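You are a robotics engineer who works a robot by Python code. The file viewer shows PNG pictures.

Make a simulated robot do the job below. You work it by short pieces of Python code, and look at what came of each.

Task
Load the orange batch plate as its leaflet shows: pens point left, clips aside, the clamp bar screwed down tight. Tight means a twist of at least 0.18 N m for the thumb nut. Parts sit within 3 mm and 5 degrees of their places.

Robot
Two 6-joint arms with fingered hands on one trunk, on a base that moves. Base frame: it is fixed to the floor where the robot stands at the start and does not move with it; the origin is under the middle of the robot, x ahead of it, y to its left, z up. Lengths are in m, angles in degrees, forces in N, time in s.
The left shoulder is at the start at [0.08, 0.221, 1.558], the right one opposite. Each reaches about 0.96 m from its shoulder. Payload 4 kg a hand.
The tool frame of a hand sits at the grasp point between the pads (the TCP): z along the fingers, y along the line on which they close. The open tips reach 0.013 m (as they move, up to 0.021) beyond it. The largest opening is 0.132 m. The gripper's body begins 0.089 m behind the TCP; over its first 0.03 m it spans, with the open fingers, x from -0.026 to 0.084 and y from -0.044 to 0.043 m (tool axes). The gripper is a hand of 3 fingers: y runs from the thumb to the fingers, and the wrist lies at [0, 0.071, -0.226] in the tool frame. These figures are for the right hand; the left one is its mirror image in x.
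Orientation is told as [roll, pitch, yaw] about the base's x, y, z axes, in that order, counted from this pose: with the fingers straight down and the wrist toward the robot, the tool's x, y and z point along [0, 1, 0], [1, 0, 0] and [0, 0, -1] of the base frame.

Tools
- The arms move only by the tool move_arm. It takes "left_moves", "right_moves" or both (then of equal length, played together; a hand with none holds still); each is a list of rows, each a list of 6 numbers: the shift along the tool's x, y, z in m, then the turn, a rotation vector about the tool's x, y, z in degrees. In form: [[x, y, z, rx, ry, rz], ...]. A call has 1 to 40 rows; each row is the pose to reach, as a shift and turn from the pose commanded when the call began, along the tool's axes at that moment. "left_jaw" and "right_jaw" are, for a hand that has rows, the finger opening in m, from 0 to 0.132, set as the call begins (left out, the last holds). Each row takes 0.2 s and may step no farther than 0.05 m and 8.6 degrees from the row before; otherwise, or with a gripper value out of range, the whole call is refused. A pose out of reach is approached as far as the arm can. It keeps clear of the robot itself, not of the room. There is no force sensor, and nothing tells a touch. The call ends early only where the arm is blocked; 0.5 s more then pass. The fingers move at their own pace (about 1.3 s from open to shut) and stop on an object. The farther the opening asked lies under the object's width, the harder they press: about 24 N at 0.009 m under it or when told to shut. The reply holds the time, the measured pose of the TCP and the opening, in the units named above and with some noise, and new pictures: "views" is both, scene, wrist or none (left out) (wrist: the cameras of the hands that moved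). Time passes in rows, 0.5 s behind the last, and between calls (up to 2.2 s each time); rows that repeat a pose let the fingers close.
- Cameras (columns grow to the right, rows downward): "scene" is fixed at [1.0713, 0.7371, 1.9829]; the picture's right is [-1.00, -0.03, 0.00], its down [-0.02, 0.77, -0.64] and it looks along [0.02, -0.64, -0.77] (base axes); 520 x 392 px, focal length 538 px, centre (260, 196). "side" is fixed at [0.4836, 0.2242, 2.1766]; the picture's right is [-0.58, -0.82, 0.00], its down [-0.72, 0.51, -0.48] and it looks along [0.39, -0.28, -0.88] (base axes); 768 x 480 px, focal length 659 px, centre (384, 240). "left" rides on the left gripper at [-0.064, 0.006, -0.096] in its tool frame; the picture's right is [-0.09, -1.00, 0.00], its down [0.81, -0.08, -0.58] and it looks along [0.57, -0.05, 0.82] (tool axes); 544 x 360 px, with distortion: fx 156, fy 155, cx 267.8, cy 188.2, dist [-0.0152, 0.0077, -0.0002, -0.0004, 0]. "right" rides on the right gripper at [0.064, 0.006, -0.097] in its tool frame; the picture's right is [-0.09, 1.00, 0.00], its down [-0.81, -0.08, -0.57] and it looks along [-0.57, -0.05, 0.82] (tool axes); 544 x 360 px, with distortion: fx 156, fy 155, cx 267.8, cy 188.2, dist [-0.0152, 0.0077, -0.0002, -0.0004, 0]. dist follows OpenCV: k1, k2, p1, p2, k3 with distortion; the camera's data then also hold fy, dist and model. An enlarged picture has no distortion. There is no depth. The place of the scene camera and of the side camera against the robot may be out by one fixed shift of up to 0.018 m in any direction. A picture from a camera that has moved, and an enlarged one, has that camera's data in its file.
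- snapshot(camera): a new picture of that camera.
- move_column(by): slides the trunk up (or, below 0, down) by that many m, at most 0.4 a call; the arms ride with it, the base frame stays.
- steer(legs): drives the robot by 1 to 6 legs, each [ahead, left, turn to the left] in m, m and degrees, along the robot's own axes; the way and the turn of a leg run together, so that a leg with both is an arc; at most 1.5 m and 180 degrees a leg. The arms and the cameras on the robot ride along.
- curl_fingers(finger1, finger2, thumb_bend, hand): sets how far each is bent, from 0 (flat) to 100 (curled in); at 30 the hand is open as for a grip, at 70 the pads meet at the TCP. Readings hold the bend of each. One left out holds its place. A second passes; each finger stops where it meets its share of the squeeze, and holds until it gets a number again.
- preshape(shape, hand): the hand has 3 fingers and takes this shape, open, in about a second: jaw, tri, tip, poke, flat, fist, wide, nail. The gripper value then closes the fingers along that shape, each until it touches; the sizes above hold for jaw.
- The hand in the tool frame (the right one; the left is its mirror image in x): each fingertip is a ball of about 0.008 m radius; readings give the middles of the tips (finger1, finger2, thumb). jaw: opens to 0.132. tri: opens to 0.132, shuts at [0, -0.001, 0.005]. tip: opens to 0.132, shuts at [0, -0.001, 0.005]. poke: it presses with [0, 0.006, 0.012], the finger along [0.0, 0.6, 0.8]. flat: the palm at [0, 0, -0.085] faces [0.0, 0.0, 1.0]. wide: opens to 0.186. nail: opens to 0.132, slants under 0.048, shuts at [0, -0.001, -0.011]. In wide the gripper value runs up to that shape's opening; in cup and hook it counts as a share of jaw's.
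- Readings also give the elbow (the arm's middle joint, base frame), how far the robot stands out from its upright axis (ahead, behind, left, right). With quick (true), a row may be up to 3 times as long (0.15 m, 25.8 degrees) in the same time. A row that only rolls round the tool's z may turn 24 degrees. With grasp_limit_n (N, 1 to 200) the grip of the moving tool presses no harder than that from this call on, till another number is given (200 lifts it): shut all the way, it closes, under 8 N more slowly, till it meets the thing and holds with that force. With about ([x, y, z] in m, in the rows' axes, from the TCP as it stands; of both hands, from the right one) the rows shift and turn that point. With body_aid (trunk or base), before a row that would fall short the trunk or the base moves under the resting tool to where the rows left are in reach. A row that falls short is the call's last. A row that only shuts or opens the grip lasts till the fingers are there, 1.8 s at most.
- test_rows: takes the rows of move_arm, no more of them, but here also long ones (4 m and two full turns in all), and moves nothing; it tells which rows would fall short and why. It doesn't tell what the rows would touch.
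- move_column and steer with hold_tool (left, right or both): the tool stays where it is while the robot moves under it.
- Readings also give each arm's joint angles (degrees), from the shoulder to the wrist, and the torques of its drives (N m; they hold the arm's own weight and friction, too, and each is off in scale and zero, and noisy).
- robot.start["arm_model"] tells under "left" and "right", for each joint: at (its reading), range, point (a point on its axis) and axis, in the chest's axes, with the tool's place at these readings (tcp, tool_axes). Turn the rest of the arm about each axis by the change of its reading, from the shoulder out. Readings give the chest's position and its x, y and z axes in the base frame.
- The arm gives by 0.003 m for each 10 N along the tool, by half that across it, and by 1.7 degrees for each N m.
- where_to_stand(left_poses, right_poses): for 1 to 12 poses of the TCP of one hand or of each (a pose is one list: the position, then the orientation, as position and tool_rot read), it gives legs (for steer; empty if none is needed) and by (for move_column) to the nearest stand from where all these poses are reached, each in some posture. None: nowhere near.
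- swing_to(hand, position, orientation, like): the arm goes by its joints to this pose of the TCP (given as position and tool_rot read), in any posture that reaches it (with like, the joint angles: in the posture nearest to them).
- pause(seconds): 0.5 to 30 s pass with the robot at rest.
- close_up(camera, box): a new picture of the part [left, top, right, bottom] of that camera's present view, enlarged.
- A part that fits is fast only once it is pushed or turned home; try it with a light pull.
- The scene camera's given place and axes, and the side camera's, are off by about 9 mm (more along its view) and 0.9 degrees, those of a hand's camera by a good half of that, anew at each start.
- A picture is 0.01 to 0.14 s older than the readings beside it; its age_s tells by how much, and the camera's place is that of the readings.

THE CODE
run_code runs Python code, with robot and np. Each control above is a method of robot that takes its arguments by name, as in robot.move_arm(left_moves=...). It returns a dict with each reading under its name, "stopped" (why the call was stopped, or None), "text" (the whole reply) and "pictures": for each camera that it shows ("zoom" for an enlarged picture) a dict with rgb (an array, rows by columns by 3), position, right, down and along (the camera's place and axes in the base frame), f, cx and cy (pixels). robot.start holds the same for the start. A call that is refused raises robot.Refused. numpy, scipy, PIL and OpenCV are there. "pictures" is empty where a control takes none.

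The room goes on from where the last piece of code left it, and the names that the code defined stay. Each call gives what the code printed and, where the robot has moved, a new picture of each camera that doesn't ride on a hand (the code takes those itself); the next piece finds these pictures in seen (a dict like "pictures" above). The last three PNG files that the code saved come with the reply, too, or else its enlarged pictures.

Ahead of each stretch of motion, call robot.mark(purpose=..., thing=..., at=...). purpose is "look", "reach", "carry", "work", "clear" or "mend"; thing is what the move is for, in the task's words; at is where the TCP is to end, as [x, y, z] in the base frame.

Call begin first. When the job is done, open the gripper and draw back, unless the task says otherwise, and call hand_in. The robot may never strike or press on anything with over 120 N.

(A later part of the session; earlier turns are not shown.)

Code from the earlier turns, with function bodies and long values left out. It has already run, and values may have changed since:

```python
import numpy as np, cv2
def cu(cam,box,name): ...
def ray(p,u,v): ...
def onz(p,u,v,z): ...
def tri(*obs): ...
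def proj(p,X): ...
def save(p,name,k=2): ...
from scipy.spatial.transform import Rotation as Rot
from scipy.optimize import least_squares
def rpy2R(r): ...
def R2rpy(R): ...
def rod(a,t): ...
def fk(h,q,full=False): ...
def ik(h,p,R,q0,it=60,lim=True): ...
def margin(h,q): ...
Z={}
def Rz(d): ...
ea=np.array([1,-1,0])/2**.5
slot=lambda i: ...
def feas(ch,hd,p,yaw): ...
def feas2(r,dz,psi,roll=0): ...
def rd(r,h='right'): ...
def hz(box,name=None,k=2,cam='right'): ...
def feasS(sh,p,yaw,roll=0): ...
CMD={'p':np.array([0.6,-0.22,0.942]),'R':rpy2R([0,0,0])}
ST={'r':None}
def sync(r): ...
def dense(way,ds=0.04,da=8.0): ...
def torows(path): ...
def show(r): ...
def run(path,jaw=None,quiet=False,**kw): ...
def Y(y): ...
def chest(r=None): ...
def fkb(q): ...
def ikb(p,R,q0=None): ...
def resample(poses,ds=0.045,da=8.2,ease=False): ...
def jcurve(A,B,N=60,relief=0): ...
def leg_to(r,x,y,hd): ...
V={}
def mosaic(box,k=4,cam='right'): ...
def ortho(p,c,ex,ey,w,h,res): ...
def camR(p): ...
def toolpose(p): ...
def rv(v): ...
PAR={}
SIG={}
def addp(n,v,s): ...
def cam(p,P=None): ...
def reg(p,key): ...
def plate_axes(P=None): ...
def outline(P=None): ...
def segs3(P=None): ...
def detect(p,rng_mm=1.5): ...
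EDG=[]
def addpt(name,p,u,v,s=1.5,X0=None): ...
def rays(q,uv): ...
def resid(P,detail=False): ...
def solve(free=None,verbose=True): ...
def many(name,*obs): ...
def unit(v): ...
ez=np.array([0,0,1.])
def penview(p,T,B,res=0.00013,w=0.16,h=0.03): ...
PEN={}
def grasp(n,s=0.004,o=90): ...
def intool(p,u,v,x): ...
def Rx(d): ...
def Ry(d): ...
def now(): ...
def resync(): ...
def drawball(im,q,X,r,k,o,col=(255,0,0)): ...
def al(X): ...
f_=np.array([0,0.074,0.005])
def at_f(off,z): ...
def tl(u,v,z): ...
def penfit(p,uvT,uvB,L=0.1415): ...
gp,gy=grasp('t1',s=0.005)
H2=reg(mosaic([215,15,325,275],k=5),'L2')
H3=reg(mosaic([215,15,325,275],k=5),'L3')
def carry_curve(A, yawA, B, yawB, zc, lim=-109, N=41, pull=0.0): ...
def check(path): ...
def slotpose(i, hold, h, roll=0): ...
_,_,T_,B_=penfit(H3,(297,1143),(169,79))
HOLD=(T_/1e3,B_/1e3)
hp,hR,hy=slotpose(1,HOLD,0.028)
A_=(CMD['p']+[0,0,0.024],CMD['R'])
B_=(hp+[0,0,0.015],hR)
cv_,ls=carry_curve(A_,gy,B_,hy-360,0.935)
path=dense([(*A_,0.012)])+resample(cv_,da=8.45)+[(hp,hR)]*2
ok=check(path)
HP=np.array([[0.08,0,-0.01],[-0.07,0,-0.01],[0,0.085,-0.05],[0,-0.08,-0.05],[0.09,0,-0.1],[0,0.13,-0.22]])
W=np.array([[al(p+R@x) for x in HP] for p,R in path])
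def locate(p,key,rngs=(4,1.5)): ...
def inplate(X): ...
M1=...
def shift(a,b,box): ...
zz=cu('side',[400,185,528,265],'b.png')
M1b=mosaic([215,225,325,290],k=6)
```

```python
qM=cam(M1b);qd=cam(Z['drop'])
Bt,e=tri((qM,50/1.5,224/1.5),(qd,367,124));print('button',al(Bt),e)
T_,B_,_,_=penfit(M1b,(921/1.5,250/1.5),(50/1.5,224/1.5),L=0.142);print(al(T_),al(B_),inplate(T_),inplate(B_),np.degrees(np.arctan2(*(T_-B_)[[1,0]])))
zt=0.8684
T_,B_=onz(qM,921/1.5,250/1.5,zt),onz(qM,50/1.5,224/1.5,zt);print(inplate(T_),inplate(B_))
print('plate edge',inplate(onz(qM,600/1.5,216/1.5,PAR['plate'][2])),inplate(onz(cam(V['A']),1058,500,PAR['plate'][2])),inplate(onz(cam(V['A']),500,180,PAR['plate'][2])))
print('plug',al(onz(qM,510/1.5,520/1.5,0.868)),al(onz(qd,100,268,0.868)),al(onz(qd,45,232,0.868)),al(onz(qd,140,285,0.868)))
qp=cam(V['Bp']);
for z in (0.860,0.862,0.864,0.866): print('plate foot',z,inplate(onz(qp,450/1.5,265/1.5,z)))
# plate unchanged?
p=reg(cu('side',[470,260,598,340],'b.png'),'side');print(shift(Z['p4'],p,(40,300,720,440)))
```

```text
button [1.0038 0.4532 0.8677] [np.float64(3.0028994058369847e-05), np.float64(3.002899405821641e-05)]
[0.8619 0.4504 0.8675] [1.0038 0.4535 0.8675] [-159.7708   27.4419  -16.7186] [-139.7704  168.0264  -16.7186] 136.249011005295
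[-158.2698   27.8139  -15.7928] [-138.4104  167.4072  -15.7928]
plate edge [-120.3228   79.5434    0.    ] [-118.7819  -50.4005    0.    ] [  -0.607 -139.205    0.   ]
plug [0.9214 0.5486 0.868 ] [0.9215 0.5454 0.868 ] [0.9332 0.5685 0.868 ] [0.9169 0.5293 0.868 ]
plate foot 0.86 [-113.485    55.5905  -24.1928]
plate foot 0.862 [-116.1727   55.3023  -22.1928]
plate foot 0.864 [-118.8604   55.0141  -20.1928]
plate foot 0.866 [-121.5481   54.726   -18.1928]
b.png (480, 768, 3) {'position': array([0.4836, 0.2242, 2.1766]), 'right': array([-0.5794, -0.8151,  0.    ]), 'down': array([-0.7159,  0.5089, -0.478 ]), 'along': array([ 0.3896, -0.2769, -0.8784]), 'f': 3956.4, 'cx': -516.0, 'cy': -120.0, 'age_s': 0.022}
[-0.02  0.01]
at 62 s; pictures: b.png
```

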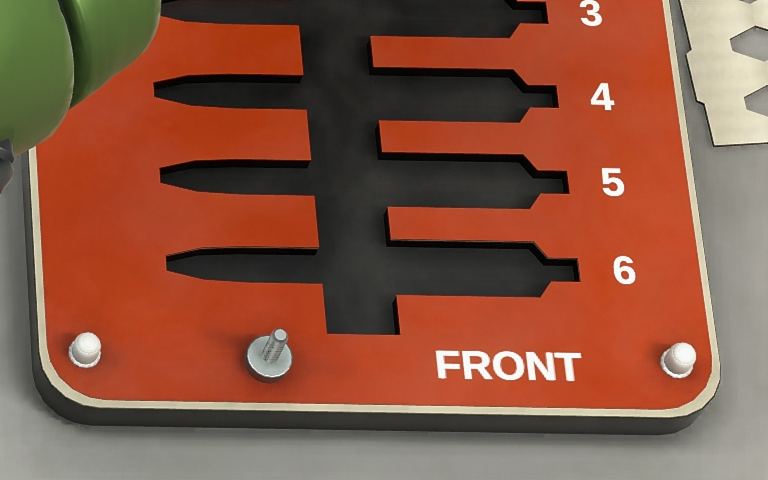

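```python
zt=0.8677
T_,B_=onz(qM,921/1.5,250/1.5,zt),Bt.copy();PEN['t1']=dict(c=(T_+B_)/2,d=unit(T_-B_))
pc,pd=PEN['t1']['c'],PEN['t1']['d'];n_=np.cross(ez,pd);py=np.degrees(np.arctan2(pd[1],pd[0]))+90;print(pc,py,n_)
NR=Y(py)@Rx(9)
def at_f(off,z): 
    X=pc+n_*off;X[2]=z;return X-NR@f_
robot.mark(purpose='mend',thing='teal pen (draw it away from the plate)',at=[float(x) for x in at_f(-0.014,0.872)])
A_=(CMD['p']+[0,0,0.035],CMD['R']);B_=(at_f(0.0158,0.918),NR)
path=dense([(*A_,0.035),B_,(at_f(0.0158,0.898),NR,0.01)])
if check(path):
    r=run(path[:2],quiet=True)
    r=run(path[2:],jaw=0.132,grasp_limit_n=200)
    N1=mosaic([300,20,480,260],k=4);reg(N1,'N1');save(N1,'a.png',1)
    p=robot.snapshot(camera='right')['pictures']['right'];save(p,'b.png',1.5)
```

```text
[ 0.979  -0.3403  0.8677] 226.25535953221032 [-0.6914 -0.7224  0.    ]
14 rows; min [  27.   25.    0.   49.   34. -105.   62.    0.] max [ 40.  29.   0.  59.  45. -60. 120.   0.]
every row is in reach
t 66.7 stop None pos [1.0182, -0.3003, 0.9163] rot [0.1, 8.9, -133.7] w 0.1316 
  q [27.0, 27.6, 0.0, 51.4, 43.0, -102.9, 62.2] tau [0.04, 17.82, -0.13, 7.5, 0.63, -0.37, -0.17] chest [0.8827, 0.3469, 1.5472] 
  tips [[0.0115, 0.0731, 0.0048], [-0.012, 0.0741, 0.0045], [0.0006, -0.075, 0.0041]] [30.0, 30.0, 26.0]
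  err mm [ 0.1351 -0.8183  1.7854] deg [-0.1405 -0.0023  0.0291]
at 67 s; pictures: scene, side, a.png, b.png
```

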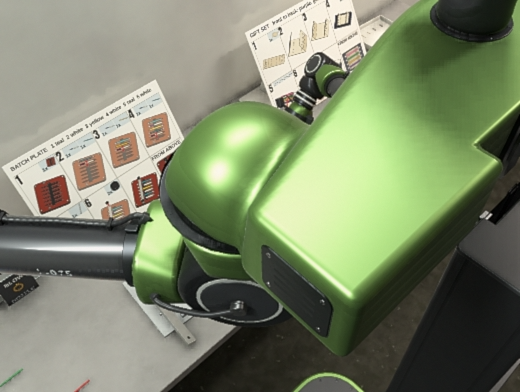

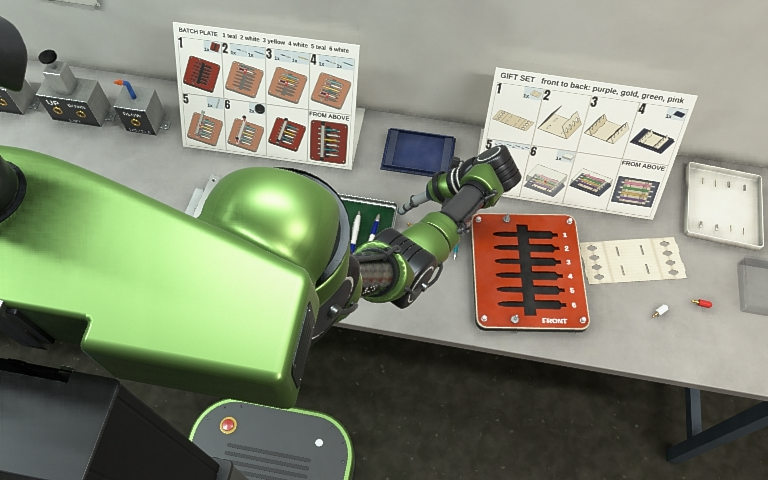

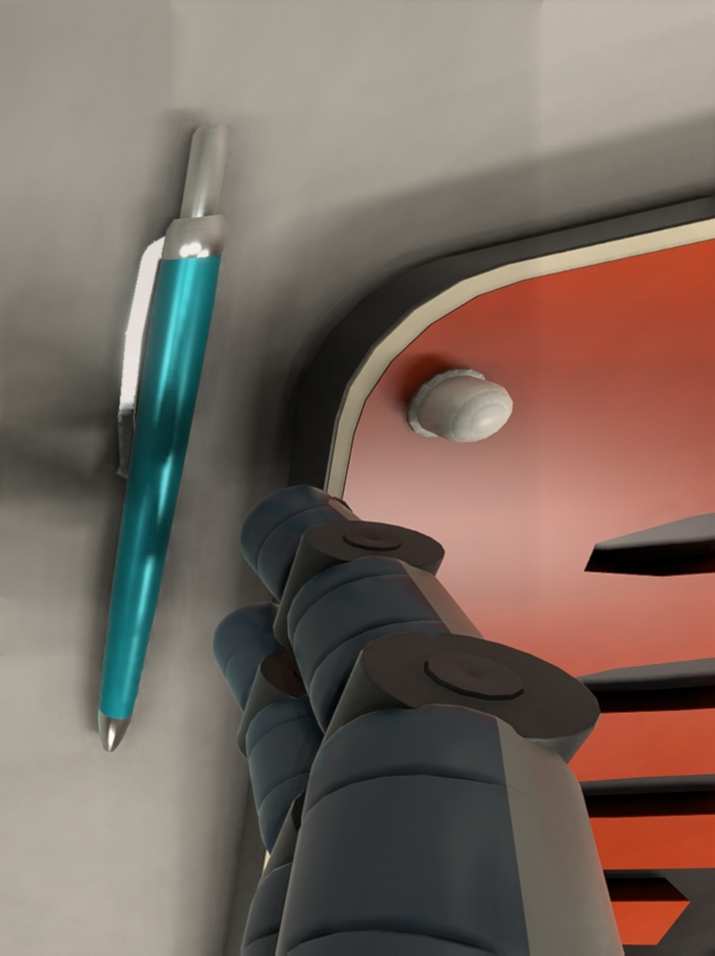

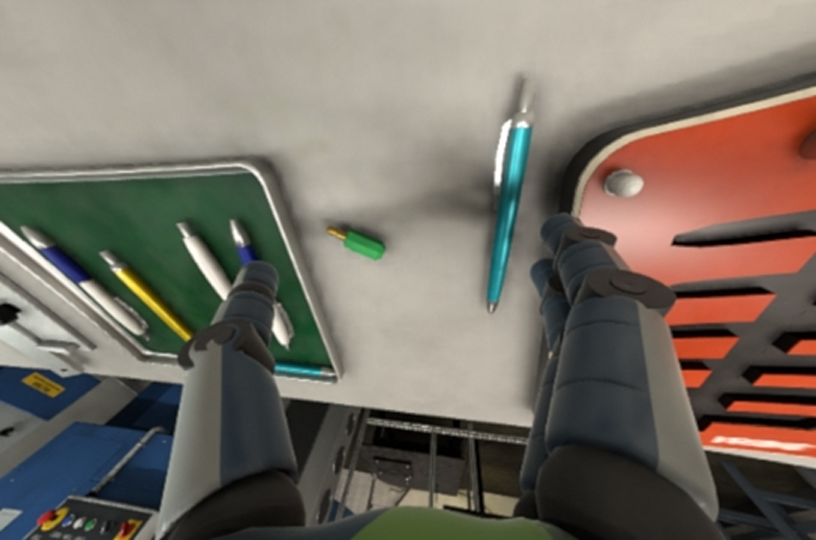

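```python
q=cam(N1);t,R=q['T']
T_,B_=onz(q,109,747,zt),onz(q,212,128,zt);F=t+R@f_;print(T_,B_,np.linalg.norm(T_-B_))
e1=onz(q,330,480,PAR['plate'][2])
print('finger-pen',(F-(T_+B_)/2)@n_,'along',(F-(T_+B_)/2)@pd,'finger-edge',(e1-F)@n_,F[2],'DIP',(t+R@intool(N1,372,538,0.0225)-F)@np.array([n_,ez]).T)
```

```text
[ 0.9311 -0.2918  0.8677] [ 1.0317 -0.3883  0.8677] 0.1394300211598067
finger-pen 0.016916753935939076 along 0.0009629651571727176 finger-edge 0.010557025642600866 0.899774722522392 DIP [-0.0034  0.0268]
at 67 s; pictures: none, as the robot has not moved
```

```python
r=run(dense([(at_f(0.0143,0.8705),NR,0.009),(at_f(-0.0175,0.8705),NR,0.0065),(at_f(-0.013,0.880),NR,0.012),(at_f(-0.013,0.905),NR,0.025)]))
gp=pc-0.0295*n_+0.005*pd;GR=Y(py-0.2)@Rx(-0.5)
robot.mark(purpose='mend',thing='teal pen',at=[float(gp[0]),float(gp[1]),0.856])
r=run(dense([(np.r_[gp[:2],0.925],GR,0.010),(np.r_[gp[:2],0.912],GR,0.007)]),jaw=0.018,quiet=True)
r=run(dense([(np.r_[gp[:2],0.882],GR,0.010)]))
N2=reg(mosaic([190,15,390,260],k=4),'N2');save(N2,'a.png',1)
```

```text
t 69.6 stop None pos [1.038, -0.2785, 0.9209] rot [0.2, 9.0, -133.8] w 0.1316 
  q [24.2, 24.4, 0.0, 57.2, 44.4, -102.8, 66.2] tau [-0.26, 17.45, -0.2, 7.41, 0.77, -0.53, -0.11] chest [0.8825, 0.3464, 1.5479] 
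  tips [[0.0115, 0.0731, 0.0048], [-0.012, 0.0741, 0.0045], [0.0006, -0.075, 0.0041]] [30.0, 30.0, 26.0]
  err mm [ 0.0215  0.1758 -0.6146] deg [-0.1367 -0.1426 -0.0866]
t 73.1 stop None pos [0.9961, -0.3172, 0.883] rot [0.1, -0.6, -133.7] w 0.0175 
  q [26.3, 27.7, 0.0, 47.6, 34.6, -95.1, 59.1] tau [-0.35, 18.11, 0.13, 7.43, 0.54, -0.34, -0.2] chest [0.8825, 0.346, 1.5479] 
  tips [[0.0122, 0.0174, -0.0107], [-0.012, 0.0164, -0.0111], [0.0001, -0.0181, -0.012]] [71.0, 71.0, 50.0]
  err mm [ 0.3209 -1.665   1.    ] deg [-0.1414 -0.0029  0.2456]
at 73 s; pictures: scene, side, a.png
```

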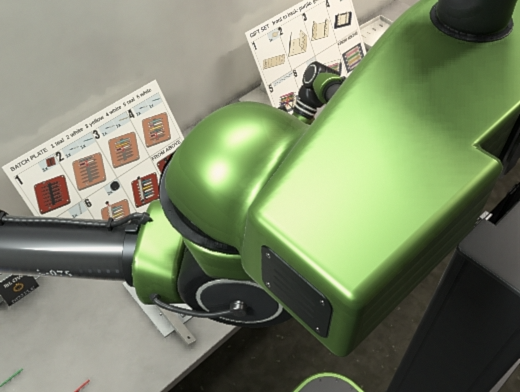

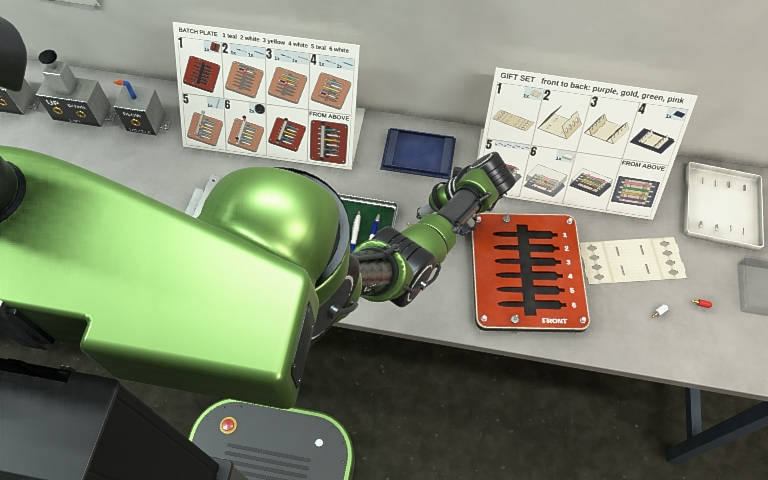

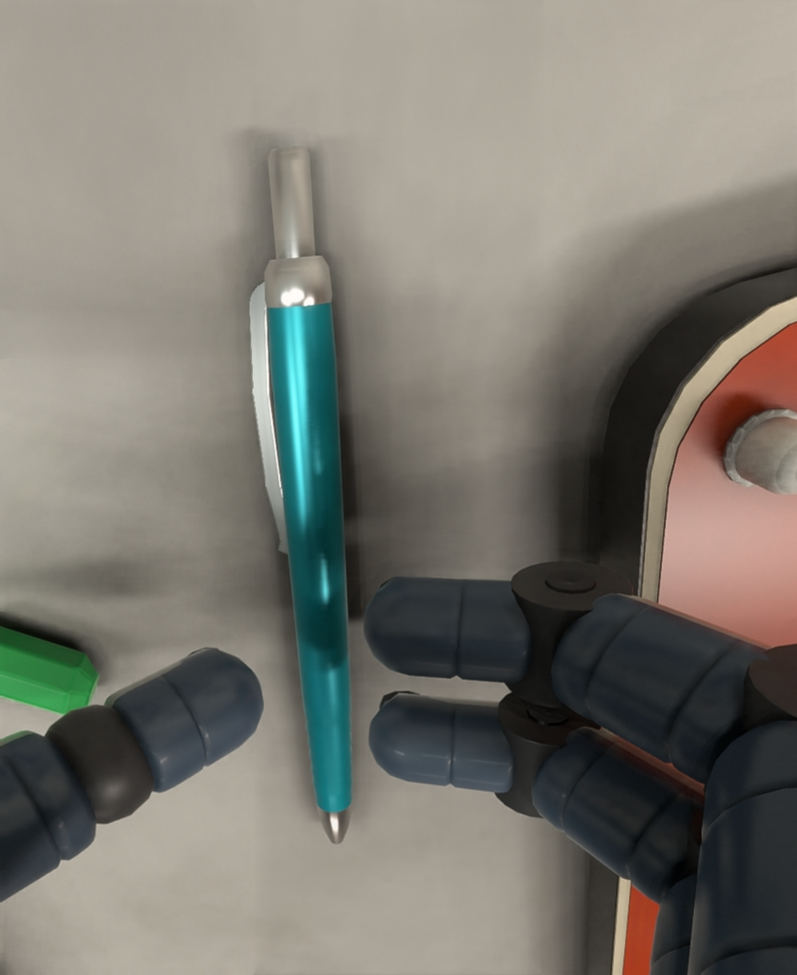

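```python
def yawof(R): return np.degrees(np.arctan2(R[1,1],R[0,1]))
def aim(p,uvT,uvB,zax,s=0.004,roll=-0.5,ymid=-0.0007,dyaw=0.0):
    q=cam(p);t,R=q['T'];T,B=onz(q,*uvT,zax),onz(q,*uvB,zax);d=unit(T-B);c_=(T+B)/2
    sg=1 if d@R[:,0]<0 else -1
    yw=np.degrees(np.arctan2(d[1],d[0]))+90*sg+dyaw;want=c_+s*d-Y(yw)@np.array([0,ymid,0])
    dy=(yw-yawof(R)+180)%360-180;sh=want-t;sh[2]=0
    print('len',round(np.linalg.norm(T-B),4),'shift tool mm',(R.T@sh*1e3).round(1),'dyaw',round(dy,2))
    yc_=yawof(CMD['R'])+dy
    return CMD['p']+sh,Y(yc_)@Rx(roll),yc_
def inhand(key): return reg(mosaic([215,15,325,275],k=5),key)
G6,GR,gy=aim(N2,(336,839),(290,150),zt+0.0008)
G6[2]=0.850
r=run(dense([(G6+[0,0,0.024],GR,0.008),(G6+[0,0,0.012],GR,0.006),(G6,GR,0.003)]))
r=run([(G6,GR)],jaw=0.0,grasp_limit_n=10)
H1=inhand('O1')
robot.mark(purpose='carry',thing='teal pen',at=[0.8843,-0.4481,0.881])
r=run(dense([(G6+[0,0,0.024],GR,0.008)]),grasp_limit_n=5)
H4=inhand('O2');save(np.hstack([H1['rgb'],H4['rgb']]),'b.png',1)
```

```text
len 0.138 shift tool mm [-0.   2.2  0. ] dyaw -1.38
t 75.4 stop None pos [0.997, -0.3188, 0.8569] rot [0.1, -0.3, -135.0] w 0.019 
  q [26.6, 32.3, 0.0, 34.5, 35.0, -87.8, 55.2] tau [0.03, 14.61, -0.21, 4.51, -0.41, 1.62, -0.61] chest [0.8824, 0.3496, 1.5485] 
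  tips [[0.0122, 0.0174, -0.0107], [-0.0117, 0.0162, -0.0106], [-0.0002, -0.0157, -0.0144]] [71.0, 71.0, 50.0]
  err mm [ 2.7676 -1.6746  6.9   ] deg [ 0.0701 -0.2123  0.3295]
t 76.3 stop None pos [0.9988, -0.3213, 0.8555] rot [0.3, -0.5, -135.0] w 0.0113 
  q [26.5, 32.5, 0.0, 34.4, 35.0, -87.5, 55.1] tau [0.11, 12.89, -0.32, 3.78, -0.63, 0.53, -0.2] chest [0.8821, 0.349, 1.547] 
  tips [[0.012, 0.0103, -0.0115], [-0.0114, 0.0105, -0.0115], [-0.0004, -0.013, -0.014]] [73.0, 73.0, 53.0]
  err mm [ 4.5676 -4.1746  5.5   ] deg [-0.2127 -0.2115  0.3314]
t 77.6 stop None pos [0.9973, -0.3185, 0.8748] rot [-0.2, -0.5, -135.1] w 0.0083 
  q [26.5, 28.0, 0.0, 45.6, 34.8, -93.1, 59.1] tau [-0.42, 17.98, -0.12, 7.62, 0.61, -0.49, -0.12] chest [0.8836, 0.3457, 1.5472] 
  tips [[0.0114, 0.0111, -0.0105], [-0.0117, 0.0112, -0.0108], [0.0001, -0.0122, -0.0129]] [73.0, 73.0, 55.0]
  err mm [ 3.0676 -1.3746  0.8   ] deg [0.1419 0.1409 0.227 ]
at 78 s; pictures: scene, side, b.png
```

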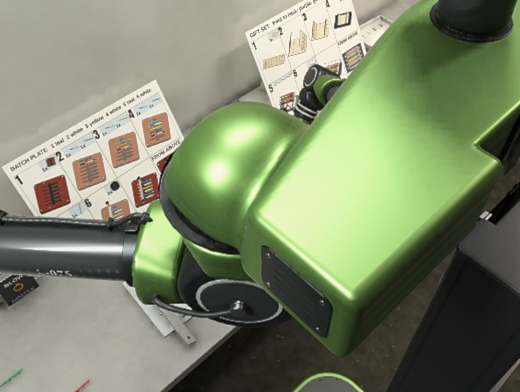

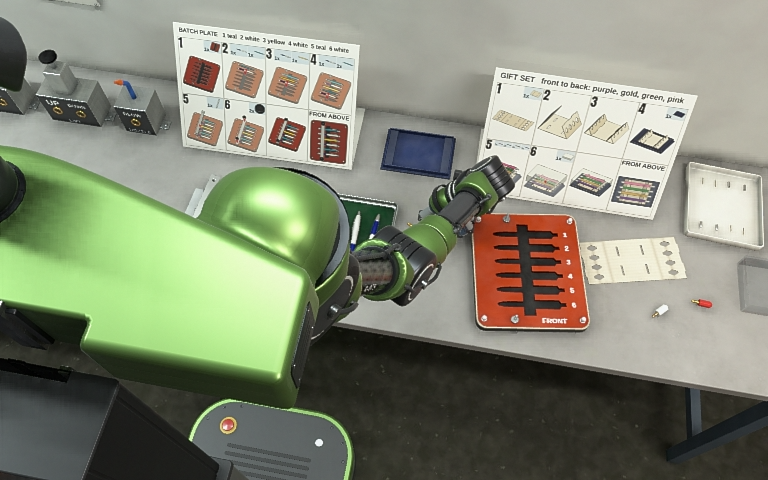

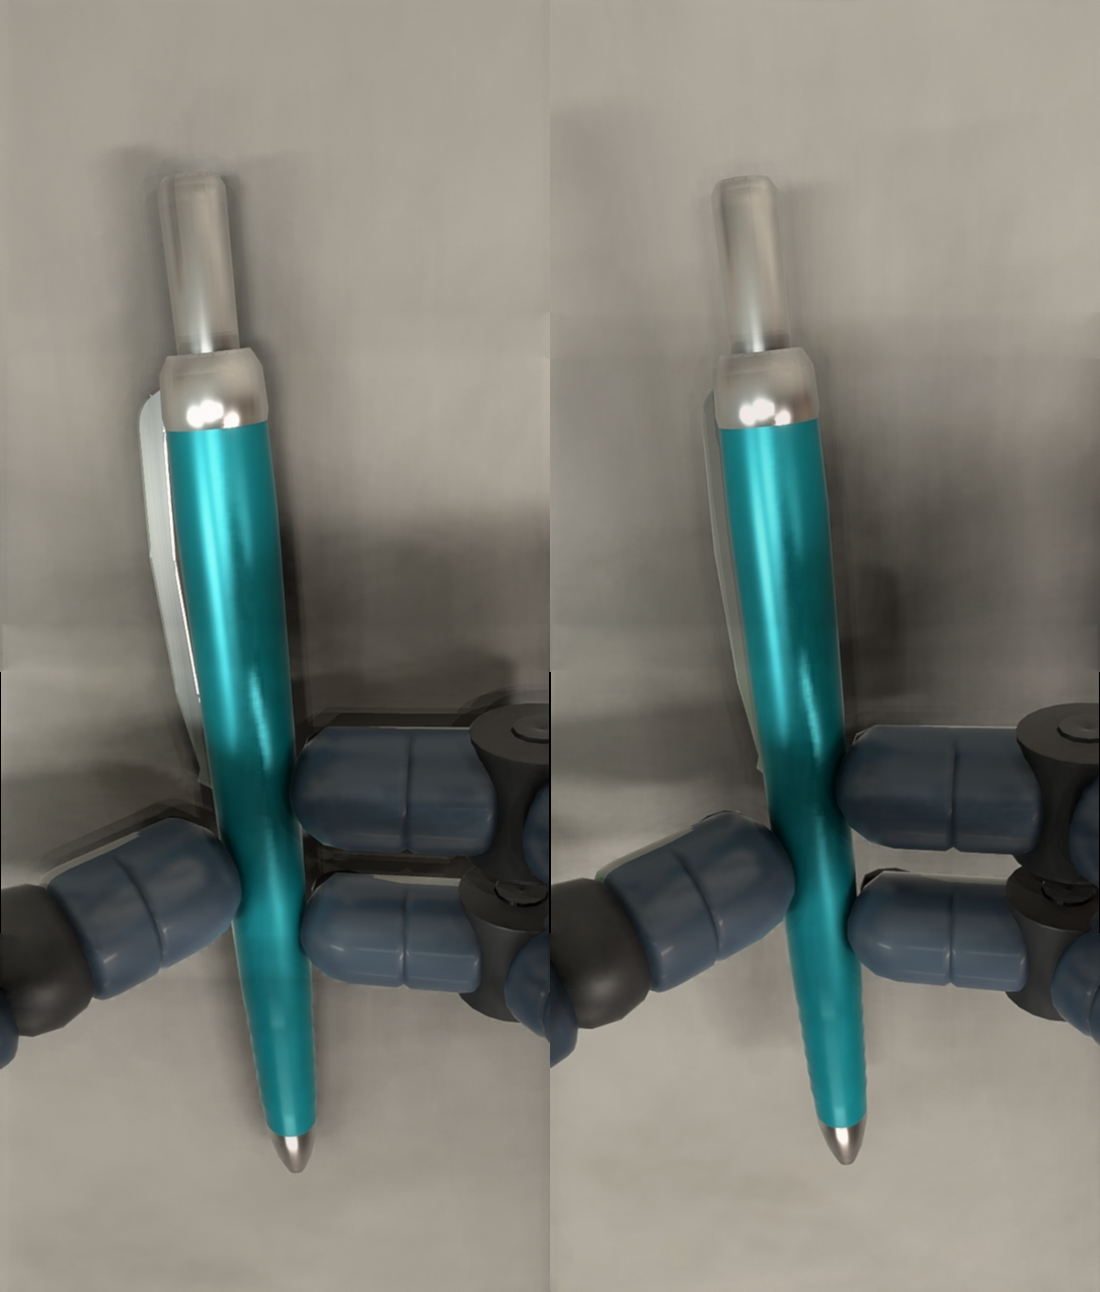

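```python
print('pressed',penfit(H1,(296,1168),(192,178)),'\nlifted',penfit(H4,(297,1160),(193,182)))
print('N2',penfit(N2,(336,839),(290,150))[:2],'N1',penfit(N1,(109,747),(212,128))[:2])
def band(p,uv1,uv2):
    # tops of the two colour boundaries on the barrel, as a cross-check
    return penfit(p,uv1,uv2,L=0.109)[2:]
print('band L3',band(H3,(291,1106),(204,347)),'O2',band(H4,(292,1127),(220,425)),'O1',band(H1,(291,1135),(218,428)),'L1',band(H1,(291,1135),(218,428)))
def ext(p,uvT,uvB):
    T,B,_,_=penfit(p,uvT,uvB);im=penview(p,T,B,res=0.00013,h=0.026).copy();cv2.line(im,(0,100),(1230,100),(255,0,0),1);return im
save(np.vstack([ext(H3,(297,1143),(169,79)),ext(H1,(296,1168),(192,178)),ext(H4,(297,1160),(193,182)),ext(V['I'],(404,837),(324,132))]),'a.png',1)
```

```text
pressed (array([ 0.9509, -0.269 ,  0.8664]), array([ 1.0501, -0.37  ,  0.8664]), array([-70.3263,  -1.4372, -11.1009]), array([ 71.168 ,  -0.3763, -10.4068])) 
lifted (array([ 0.9474, -0.2657,  0.8838]), array([ 1.0467, -0.3665,  0.8838]), array([-70.4708,  -1.1928,  -9.326 ]), array([71.0269, -0.3859, -9.4298]))
N2 (array([ 0.9489, -0.2687,  0.8657]), array([ 1.0488, -0.3689,  0.8657])) N1 (array([ 0.9293, -0.2909,  0.8656]), array([ 1.0315, -0.3888,  0.8656]))
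band L3 (array([-49.6589,  -0.9191, -12.7456]), array([ 59.3401,  -0.821 , -13.1987])) O2 (array([-55.9642,  -1.1938, -12.4033]), array([ 53.0313,  -0.1986, -12.4794])) O1 (array([-56.1123,  -1.4278, -13.9183]), array([ 52.8812,  -0.3671, -13.381 ])) L1 (array([-56.1123,  -1.4278, -13.9183]), array([ 52.8812,  -0.3671, -13.381 ]))
at 78 s; pictures: a.png
```

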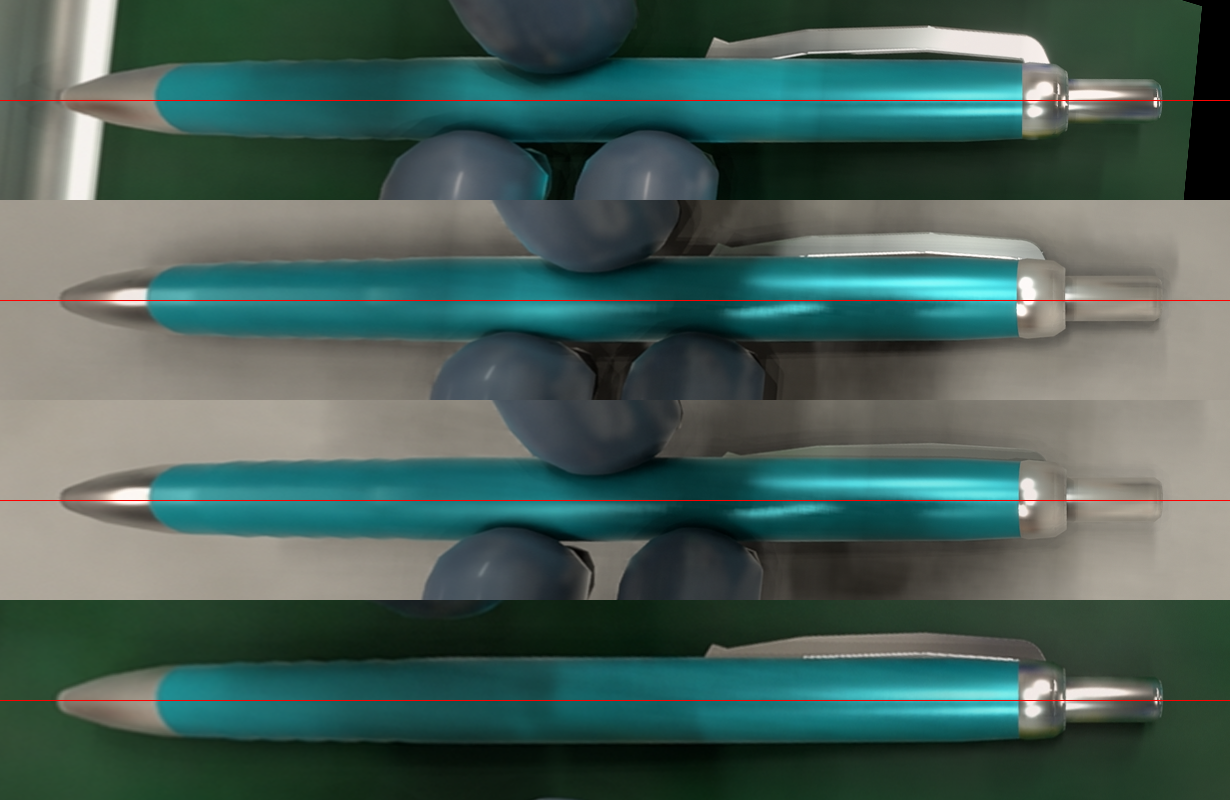

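```python
_,_,T_,B_=penfit(H4,(297,1160),(193,182));HOLD=(T_/1e3,B_/1e3)
hp,hR,hy=slotpose(1,HOLD,0.020)
def ease(poses,n):
    # resample evenly with soft start and stop
    d=[0]
    for (p0,Ra),(p1,Rb) in zip(poses[:-1],poses[1:]):
        d.append(d[-1]+np.hypot(np.linalg.norm(p1-p0)/0.03,np.degrees(Rot.from_matrix(Ra.T@Rb).magnitude())/8.4)+1e-9)
    d=np.array(d);v=np.minimum(1,np.minimum(np.arange(1,n+1),np.arange(n,0,-1))/3.5);s_=np.cumsum(v)/v.sum()*d[-1];out=[]
    for s in s_:
        i=min(max(np.searchsorted(d,s-1e-9),1),len(d)-1);f=(s-d[i-1])/(d[i]-d[i-1]);(p0,Ra),(p1,Rb)=poses[i-1],poses[i]
        out.append((p0+(p1-p0)*f,Ra@rv(Rot.from_matrix(Ra.T@Rb).as_rotvec()*f)))
    return out
def arc(A,yawA,B,yawB,zc,N=61):
    ra=Rot.from_matrix(Y(yawA).T@A[1]).as_rotvec();rb=Rot.from_matrix(Y(yawB).T@B[1]).as_rotvec();out=[]
    sm=lambda x:np.clip(x,0,1)**2*(3-2*np.clip(x,0,1))
    for s in np.linspace(0,1,N):
        e=sm((s-0.08)/0.84);p=A[0]+(B[0]-A[0])*e
        p[2]=A[0][2]+(zc-A[0][2])*np.sin(np.pi/2*min(1,s/0.3)) if s<0.5 else B[0][2]+(zc-B[0][2])*np.sin(np.pi/2*min(1,(1-s)/0.25))
        out.append((p,Y(yawA+(yawB-yawA)*e)@rv(ra*(1-e)+rb*e)))
    return out
path=ease(arc((CMD['p'],CMD['R']),yawof(CMD['R'])%360,(hp,hR),hy,0.926),17)
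print([(round(al(p)[1],3),round(p[2],3)) for p,R in path])
if check(path):
    r=run(path)
    M2=mosaic([215,15,420,275],k=5);t,R=locate(M2,'M2');save(M2,'a.png',1)
    print(inplate(t+R@HOLD[0]),inplate(t+R@HOLD[1]),R2rpy(R),M2['cx']-H4['cx'],M2['cy']-H4['cy'])
```

```text
[(np.float64(0.479), np.float64(0.882)), (np.float64(0.479), np.float64(0.897)), (np.float64(0.472), np.float64(0.916)), (np.float64(0.459), np.float64(0.925)), (np.float64(0.444), np.float64(0.926)), (np.float64(0.43), np.float64(0.926)), (np.float64(0.416), np.float64(0.926)), (np.float64(0.401), np.float64(0.926)), (np.float64(0.387), np.float64(0.926)), (np.float64(0.373), np.float64(0.926)), (np.float64(0.358), np.float64(0.926)), (np.float64(0.344), np.float64(0.926)), (np.float64(0.33), np.float64(0.926)), (np.float64(0.315), np.float64(0.925)), (np.float64(0.304), np.float64(0.917)), (np.float64(0.302), np.float64(0.903)), (np.float64(0.302), np.float64(0.895))]
17 rows; min [ 26.  25.   0.  42.  35. -99.  60.   0.] max [ 40.  32.   0.  59.  40. -53. 116.   0.]
every row is in reach
t 81.6 stop None pos [0.8831, -0.4527, 0.8949] rot [0.2, 0.1, 145.1] w 0.0081 
  q [40.2, 31.5, 0.0, 43.4, 38.3, -53.2, 111.9] tau [-0.15, 19.45, -0.27, 7.97, 0.53, 0.16, -0.2] chest [0.8811, 0.3463, 1.5476] 
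  tips [[0.0126, 0.0117, -0.0103], [-0.0117, 0.0112, -0.0108], [0.0009, -0.0129, -0.0141]] [73.0, 73.0, 55.0]
  err mm [2.1913 0.5582 0.0851] deg [-0.2211  0.0332  0.4271]
M2 edges 62 rms px 0.9 corr [-0.43  1.77  1.17 -3.58  3.13  1.08]
[-72.766   86.3549  20.342 ] [68.726  87.2364 21.5684] [  0.4545  -0.0115 145.0296] 0.0 0.08802872062665301
at 82 s; pictures: scene, side, a.png
```

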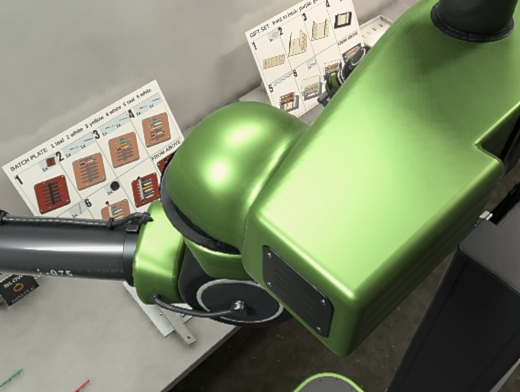

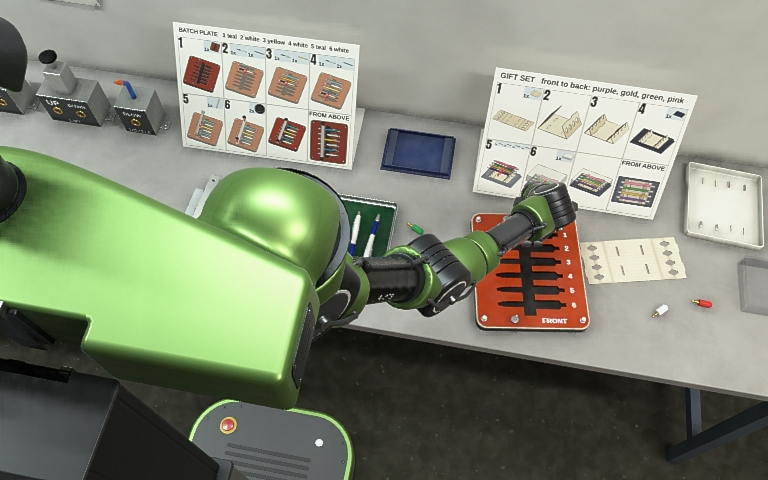

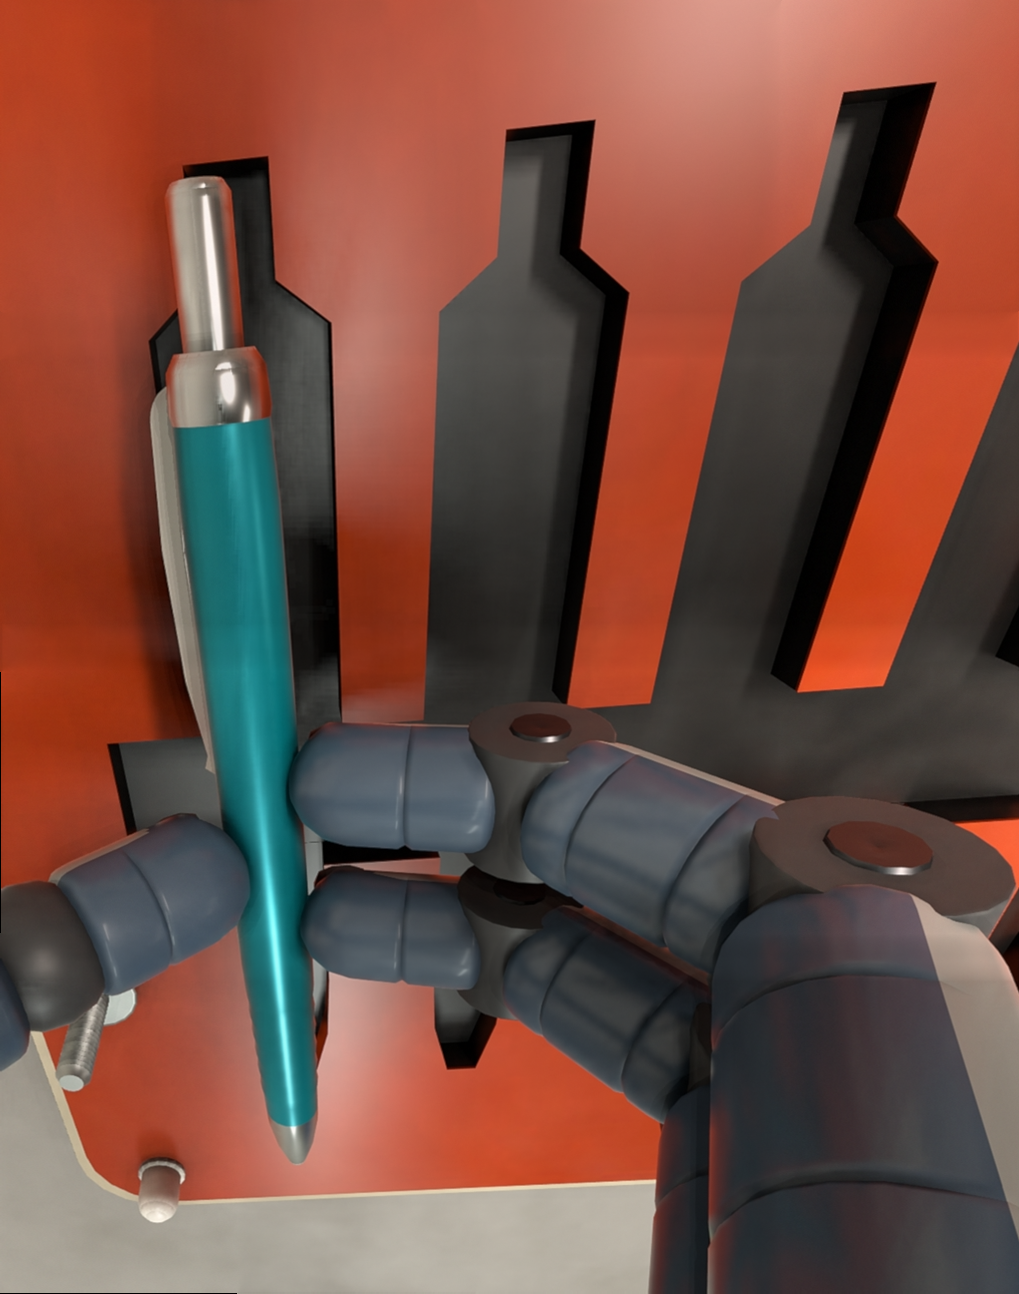

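```python
for p in (M1,M2): EDG.append((p,p['edges'],1.5));SIG['v_'+p['key']][:]=[.001]*3+[.002]*3
SD=solve(verbose=False);print(PAR['mount']*1e3,SD['mount'],PAR['plate'],PAR['v_M2']*1e3,PAR['rad'],{k:round(float(np.sqrt(np.mean(v**2))),2) for k,v in resid(PAR,True).items() if k[0]=='e'})
def holdof(p,uvT,uvB):
    _,_,T_,B_=penfit(p,uvT,uvB);print('hold',T_.round(1),B_.round(1));return (T_/1e3,B_/1e3)
def corrected(p,want,Rw):
    t,R=cam(p)['T'];dR=Rw@R.T;print('corr mm',((want-t)*1e3).round(1),np.degrees(Rot.from_matrix(dR).as_rotvec()).round(2))
    dz=Rot.from_matrix(dR).as_rotvec();return CMD['p']+want-t,rv(dz*[0.5,0.5,1])@CMD['R']
def report(p,hold,i):
    t,R=cam(p)['T'];v0=np.array([0,(3.5-i)*PAR['shape'][0]*1e3,0]);print('tip',(inplate(t+R@hold[0])-v0).round(1),'button',(inplate(t+R@hold[1])-v0).round(1))
HOLD=holdof(M2,(297,1159),(199,182));report(M2,HOLD,1)
wp,wR,_=slotpose(1,HOLD,0.0068);cp,cR=corrected(M2,wp,wR)
r=run(dense([(cp+[0,0,0.007],cR,0.004),(cp,cR,0.0035)])+[(cp,cR)])
M3=mosaic([215,15,400,275],k=5);locate(M3,'M3');save(M3,'a.png',0.8);report(M3,HOLD,1)
```

```text
[-3.4803 -2.3149 -0.9063 -2.5319  4.2235 -0.1926] [0.2497 0.2725 0.3568 1.2908 1.5459 1.5977] [ 0.8128 -0.4051  0.8839 -0.6215] [-0.1591  1.3211  0.9704 -1.2447  0.834   0.2019] [0.0078 0.009 ] {'e0A': 0.15, 'e1B': 0.11, 'e2S': 0.21, 'e3side': 0.09, 'e4side': 0.08, 'e5scene': 0.16, 'e6scene': 0.17, 'e7M1': 0.23, 'e8M2': 0.29}
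hold [-70.4  -1.1  -9. ] [71.1  0.  -8.4]
tip [-72.6   1.5  20.4] button [68.9  1.8 20.4]
corr mm [ -2.5  -0.2 -13.6] [ 0.23 -0.14 -0.12]
t 82.9 stop None pos [0.8816, -0.4526, 0.8812] rot [-0.3, 0.1, 144.8] w 0.008 
  q [40.6, 33.4, 0.0, 37.5, 40.5, -50.6, 108.8] tau [-0.29, 20.23, -0.25, 7.76, 0.55, 0.1, -0.19] chest [0.8812, 0.3463, 1.5476] 
  tips [[0.0126, 0.0117, -0.0103], [-0.0117, 0.0112, -0.0108], [0.0009, -0.0129, -0.0141]] [73.0, 73.0, 55.0]
  err mm [ 3.1426  0.8292 -0.0343] deg [ 0.0711 -0.1858  0.2515]
M3 edges 59 rms px 0.79 corr [-0.3   0.12  0.98 -3.15  3.36 -1.53]
tip [-71.   -1.1   6.8] button [70.5 -1.5  6.1]
at 83 s; pictures: scene, side, a.png
```

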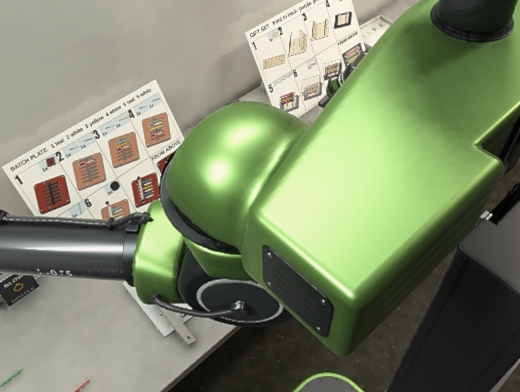

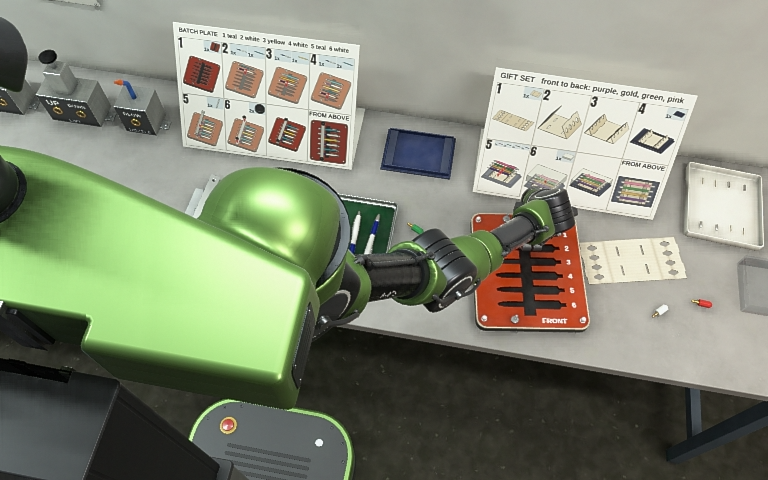

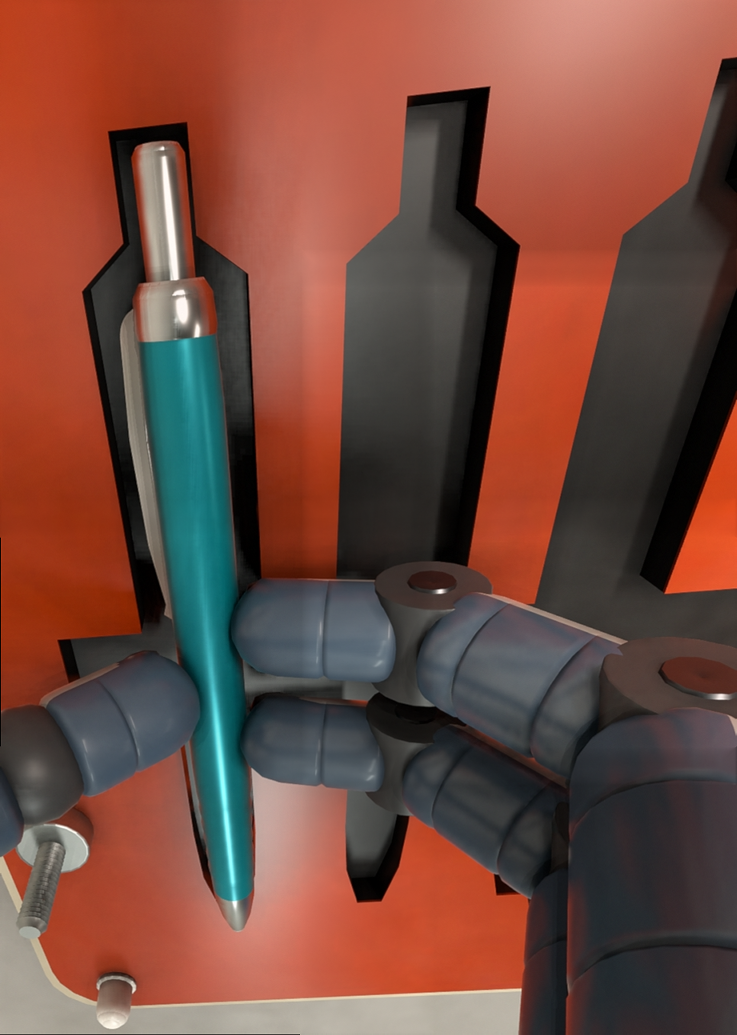

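```python
c,eu,ev=plate_axes()
cp=CMD['p']+0.0011*ev
r=run([(cp,CMD['R'])],quiet=True)
r=run([(cp,CMD['R'])],jaw=0.017)
robot.mark(purpose='clear',thing='teal pen',at=[float(cp[0]),float(cp[1]),0.90])
r=run(dense([(cp+[0,0,0.022],CMD['R'],0.011)]),quiet=True)
M4=mosaic([215,15,400,275],k=5);locate(M4,'M4');save(M4,'a.png',0.8)
def slotview(p,i,h=-0.0017,res=0.00013):
    c,eu,ev=plate_axes();im=ortho(cam(p),c+ev*(3.5-i)*PAR['shape'][0]+ez*h,eu,ev,0.16,0.028,res).copy();H_=im.shape[0]
    for x in (0,1200):cv2.line(im,(x,H_//2),(x+30,H_//2),(0,255,0),1)
    return im
save(slotview(M4,1),'b.png',1)
```

```text
t 84.7 stop None pos [0.8802, -0.455, 0.8819] rot [-0.2, 0.2, 144.8] w 0.0167 
  q [40.5, 34.0, 0.0, 36.4, 40.7, -50.1, 108.5] tau [0.05, 19.68, -0.23, 7.86, 0.49, -0.02, -0.14] chest [0.8811, 0.3463, 1.5476] 
  tips [[0.0124, 0.0161, -0.0108], [-0.0119, 0.0175, -0.011], [0.0003, -0.0167, -0.0124]] [71.0, 70.0, 51.0]
  err mm [ 0.8483 -0.9304  0.6657] deg [-0.0683 -0.2096  0.2515]
M4 edges 73 rms px 0.43 corr [ 0.1  -0.06  0.72 -1.81  1.37  0.22]
at 86 s; pictures: scene, side, a.png, b.png
```

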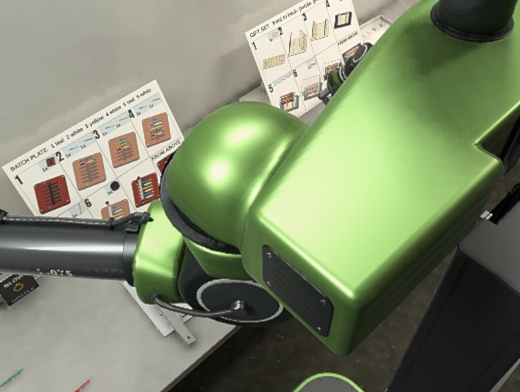

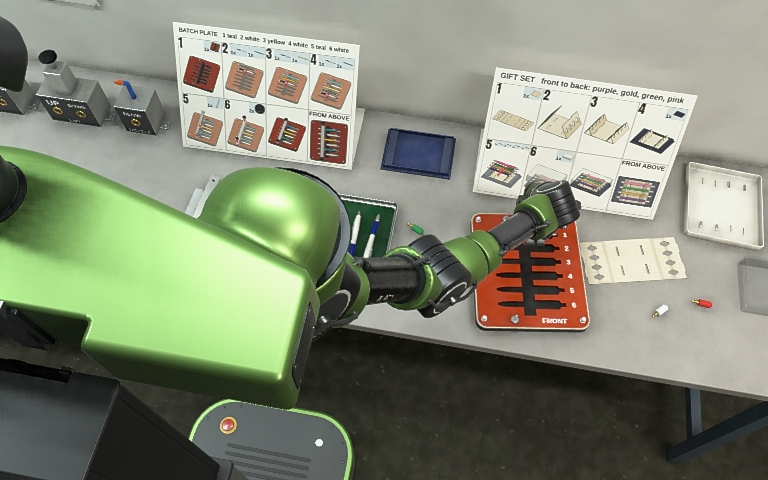

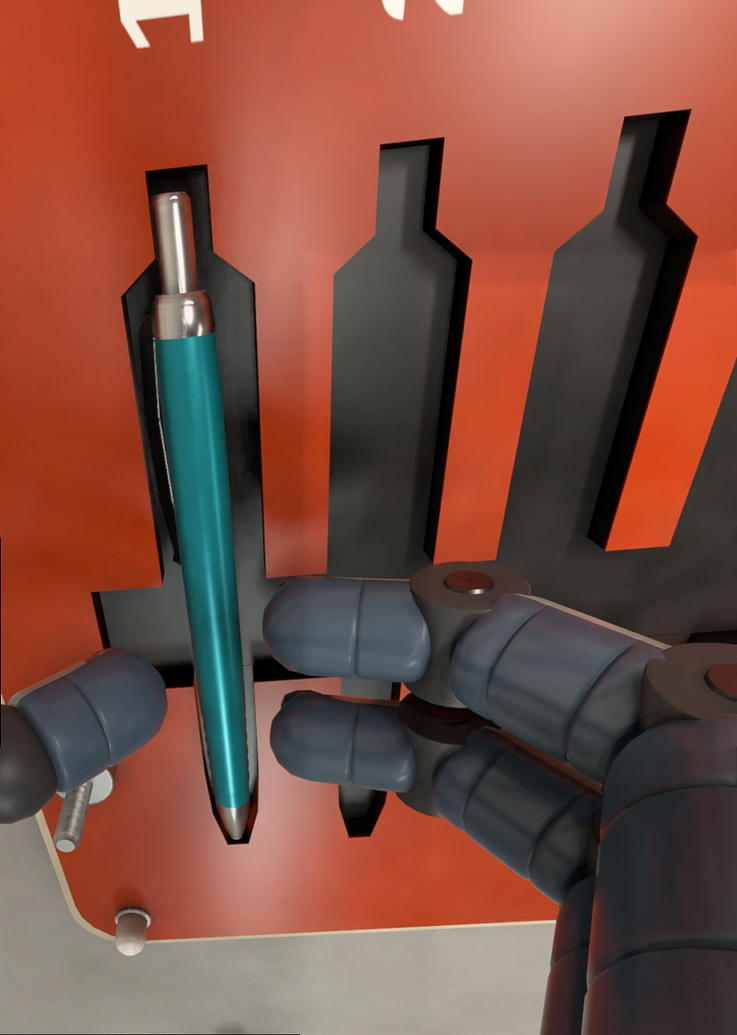

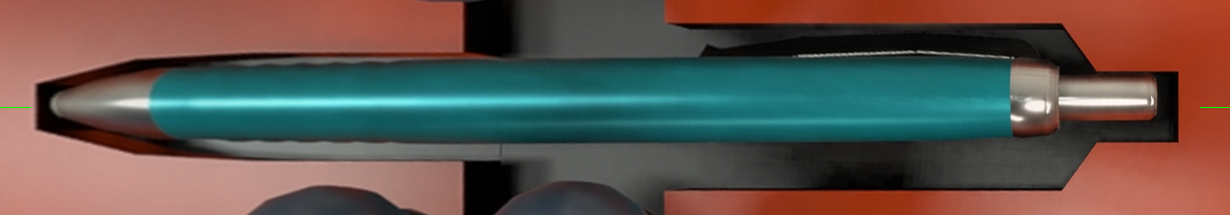

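```python
im=cv2.rotate(V['Bl']['rgb'],cv2.ROTATE_180)
src=np.float32([[228,309],[723,293],[764,866],[327,885]])/2
pin=inplate(onz(cam(N1),460,403,PAR['plate'][2]+0.004));print(pin)
k=7.5;dst=np.float32([[-102,119],[102,119],[102,-119],[-102,-119]])*[k,-k]+[80*k,105*k]
Hm=cv2.getPerspectiveTransform(src,np.float32(dst))
save(cv2.warpPerspective(im,Hm,(int(160*k),int(110*k)),flags=cv2.INTER_CUBIC),'a.png',1)
```

```text
[-105.9829  121.2096    4.    ]
at 86 s; pictures: a.png
```

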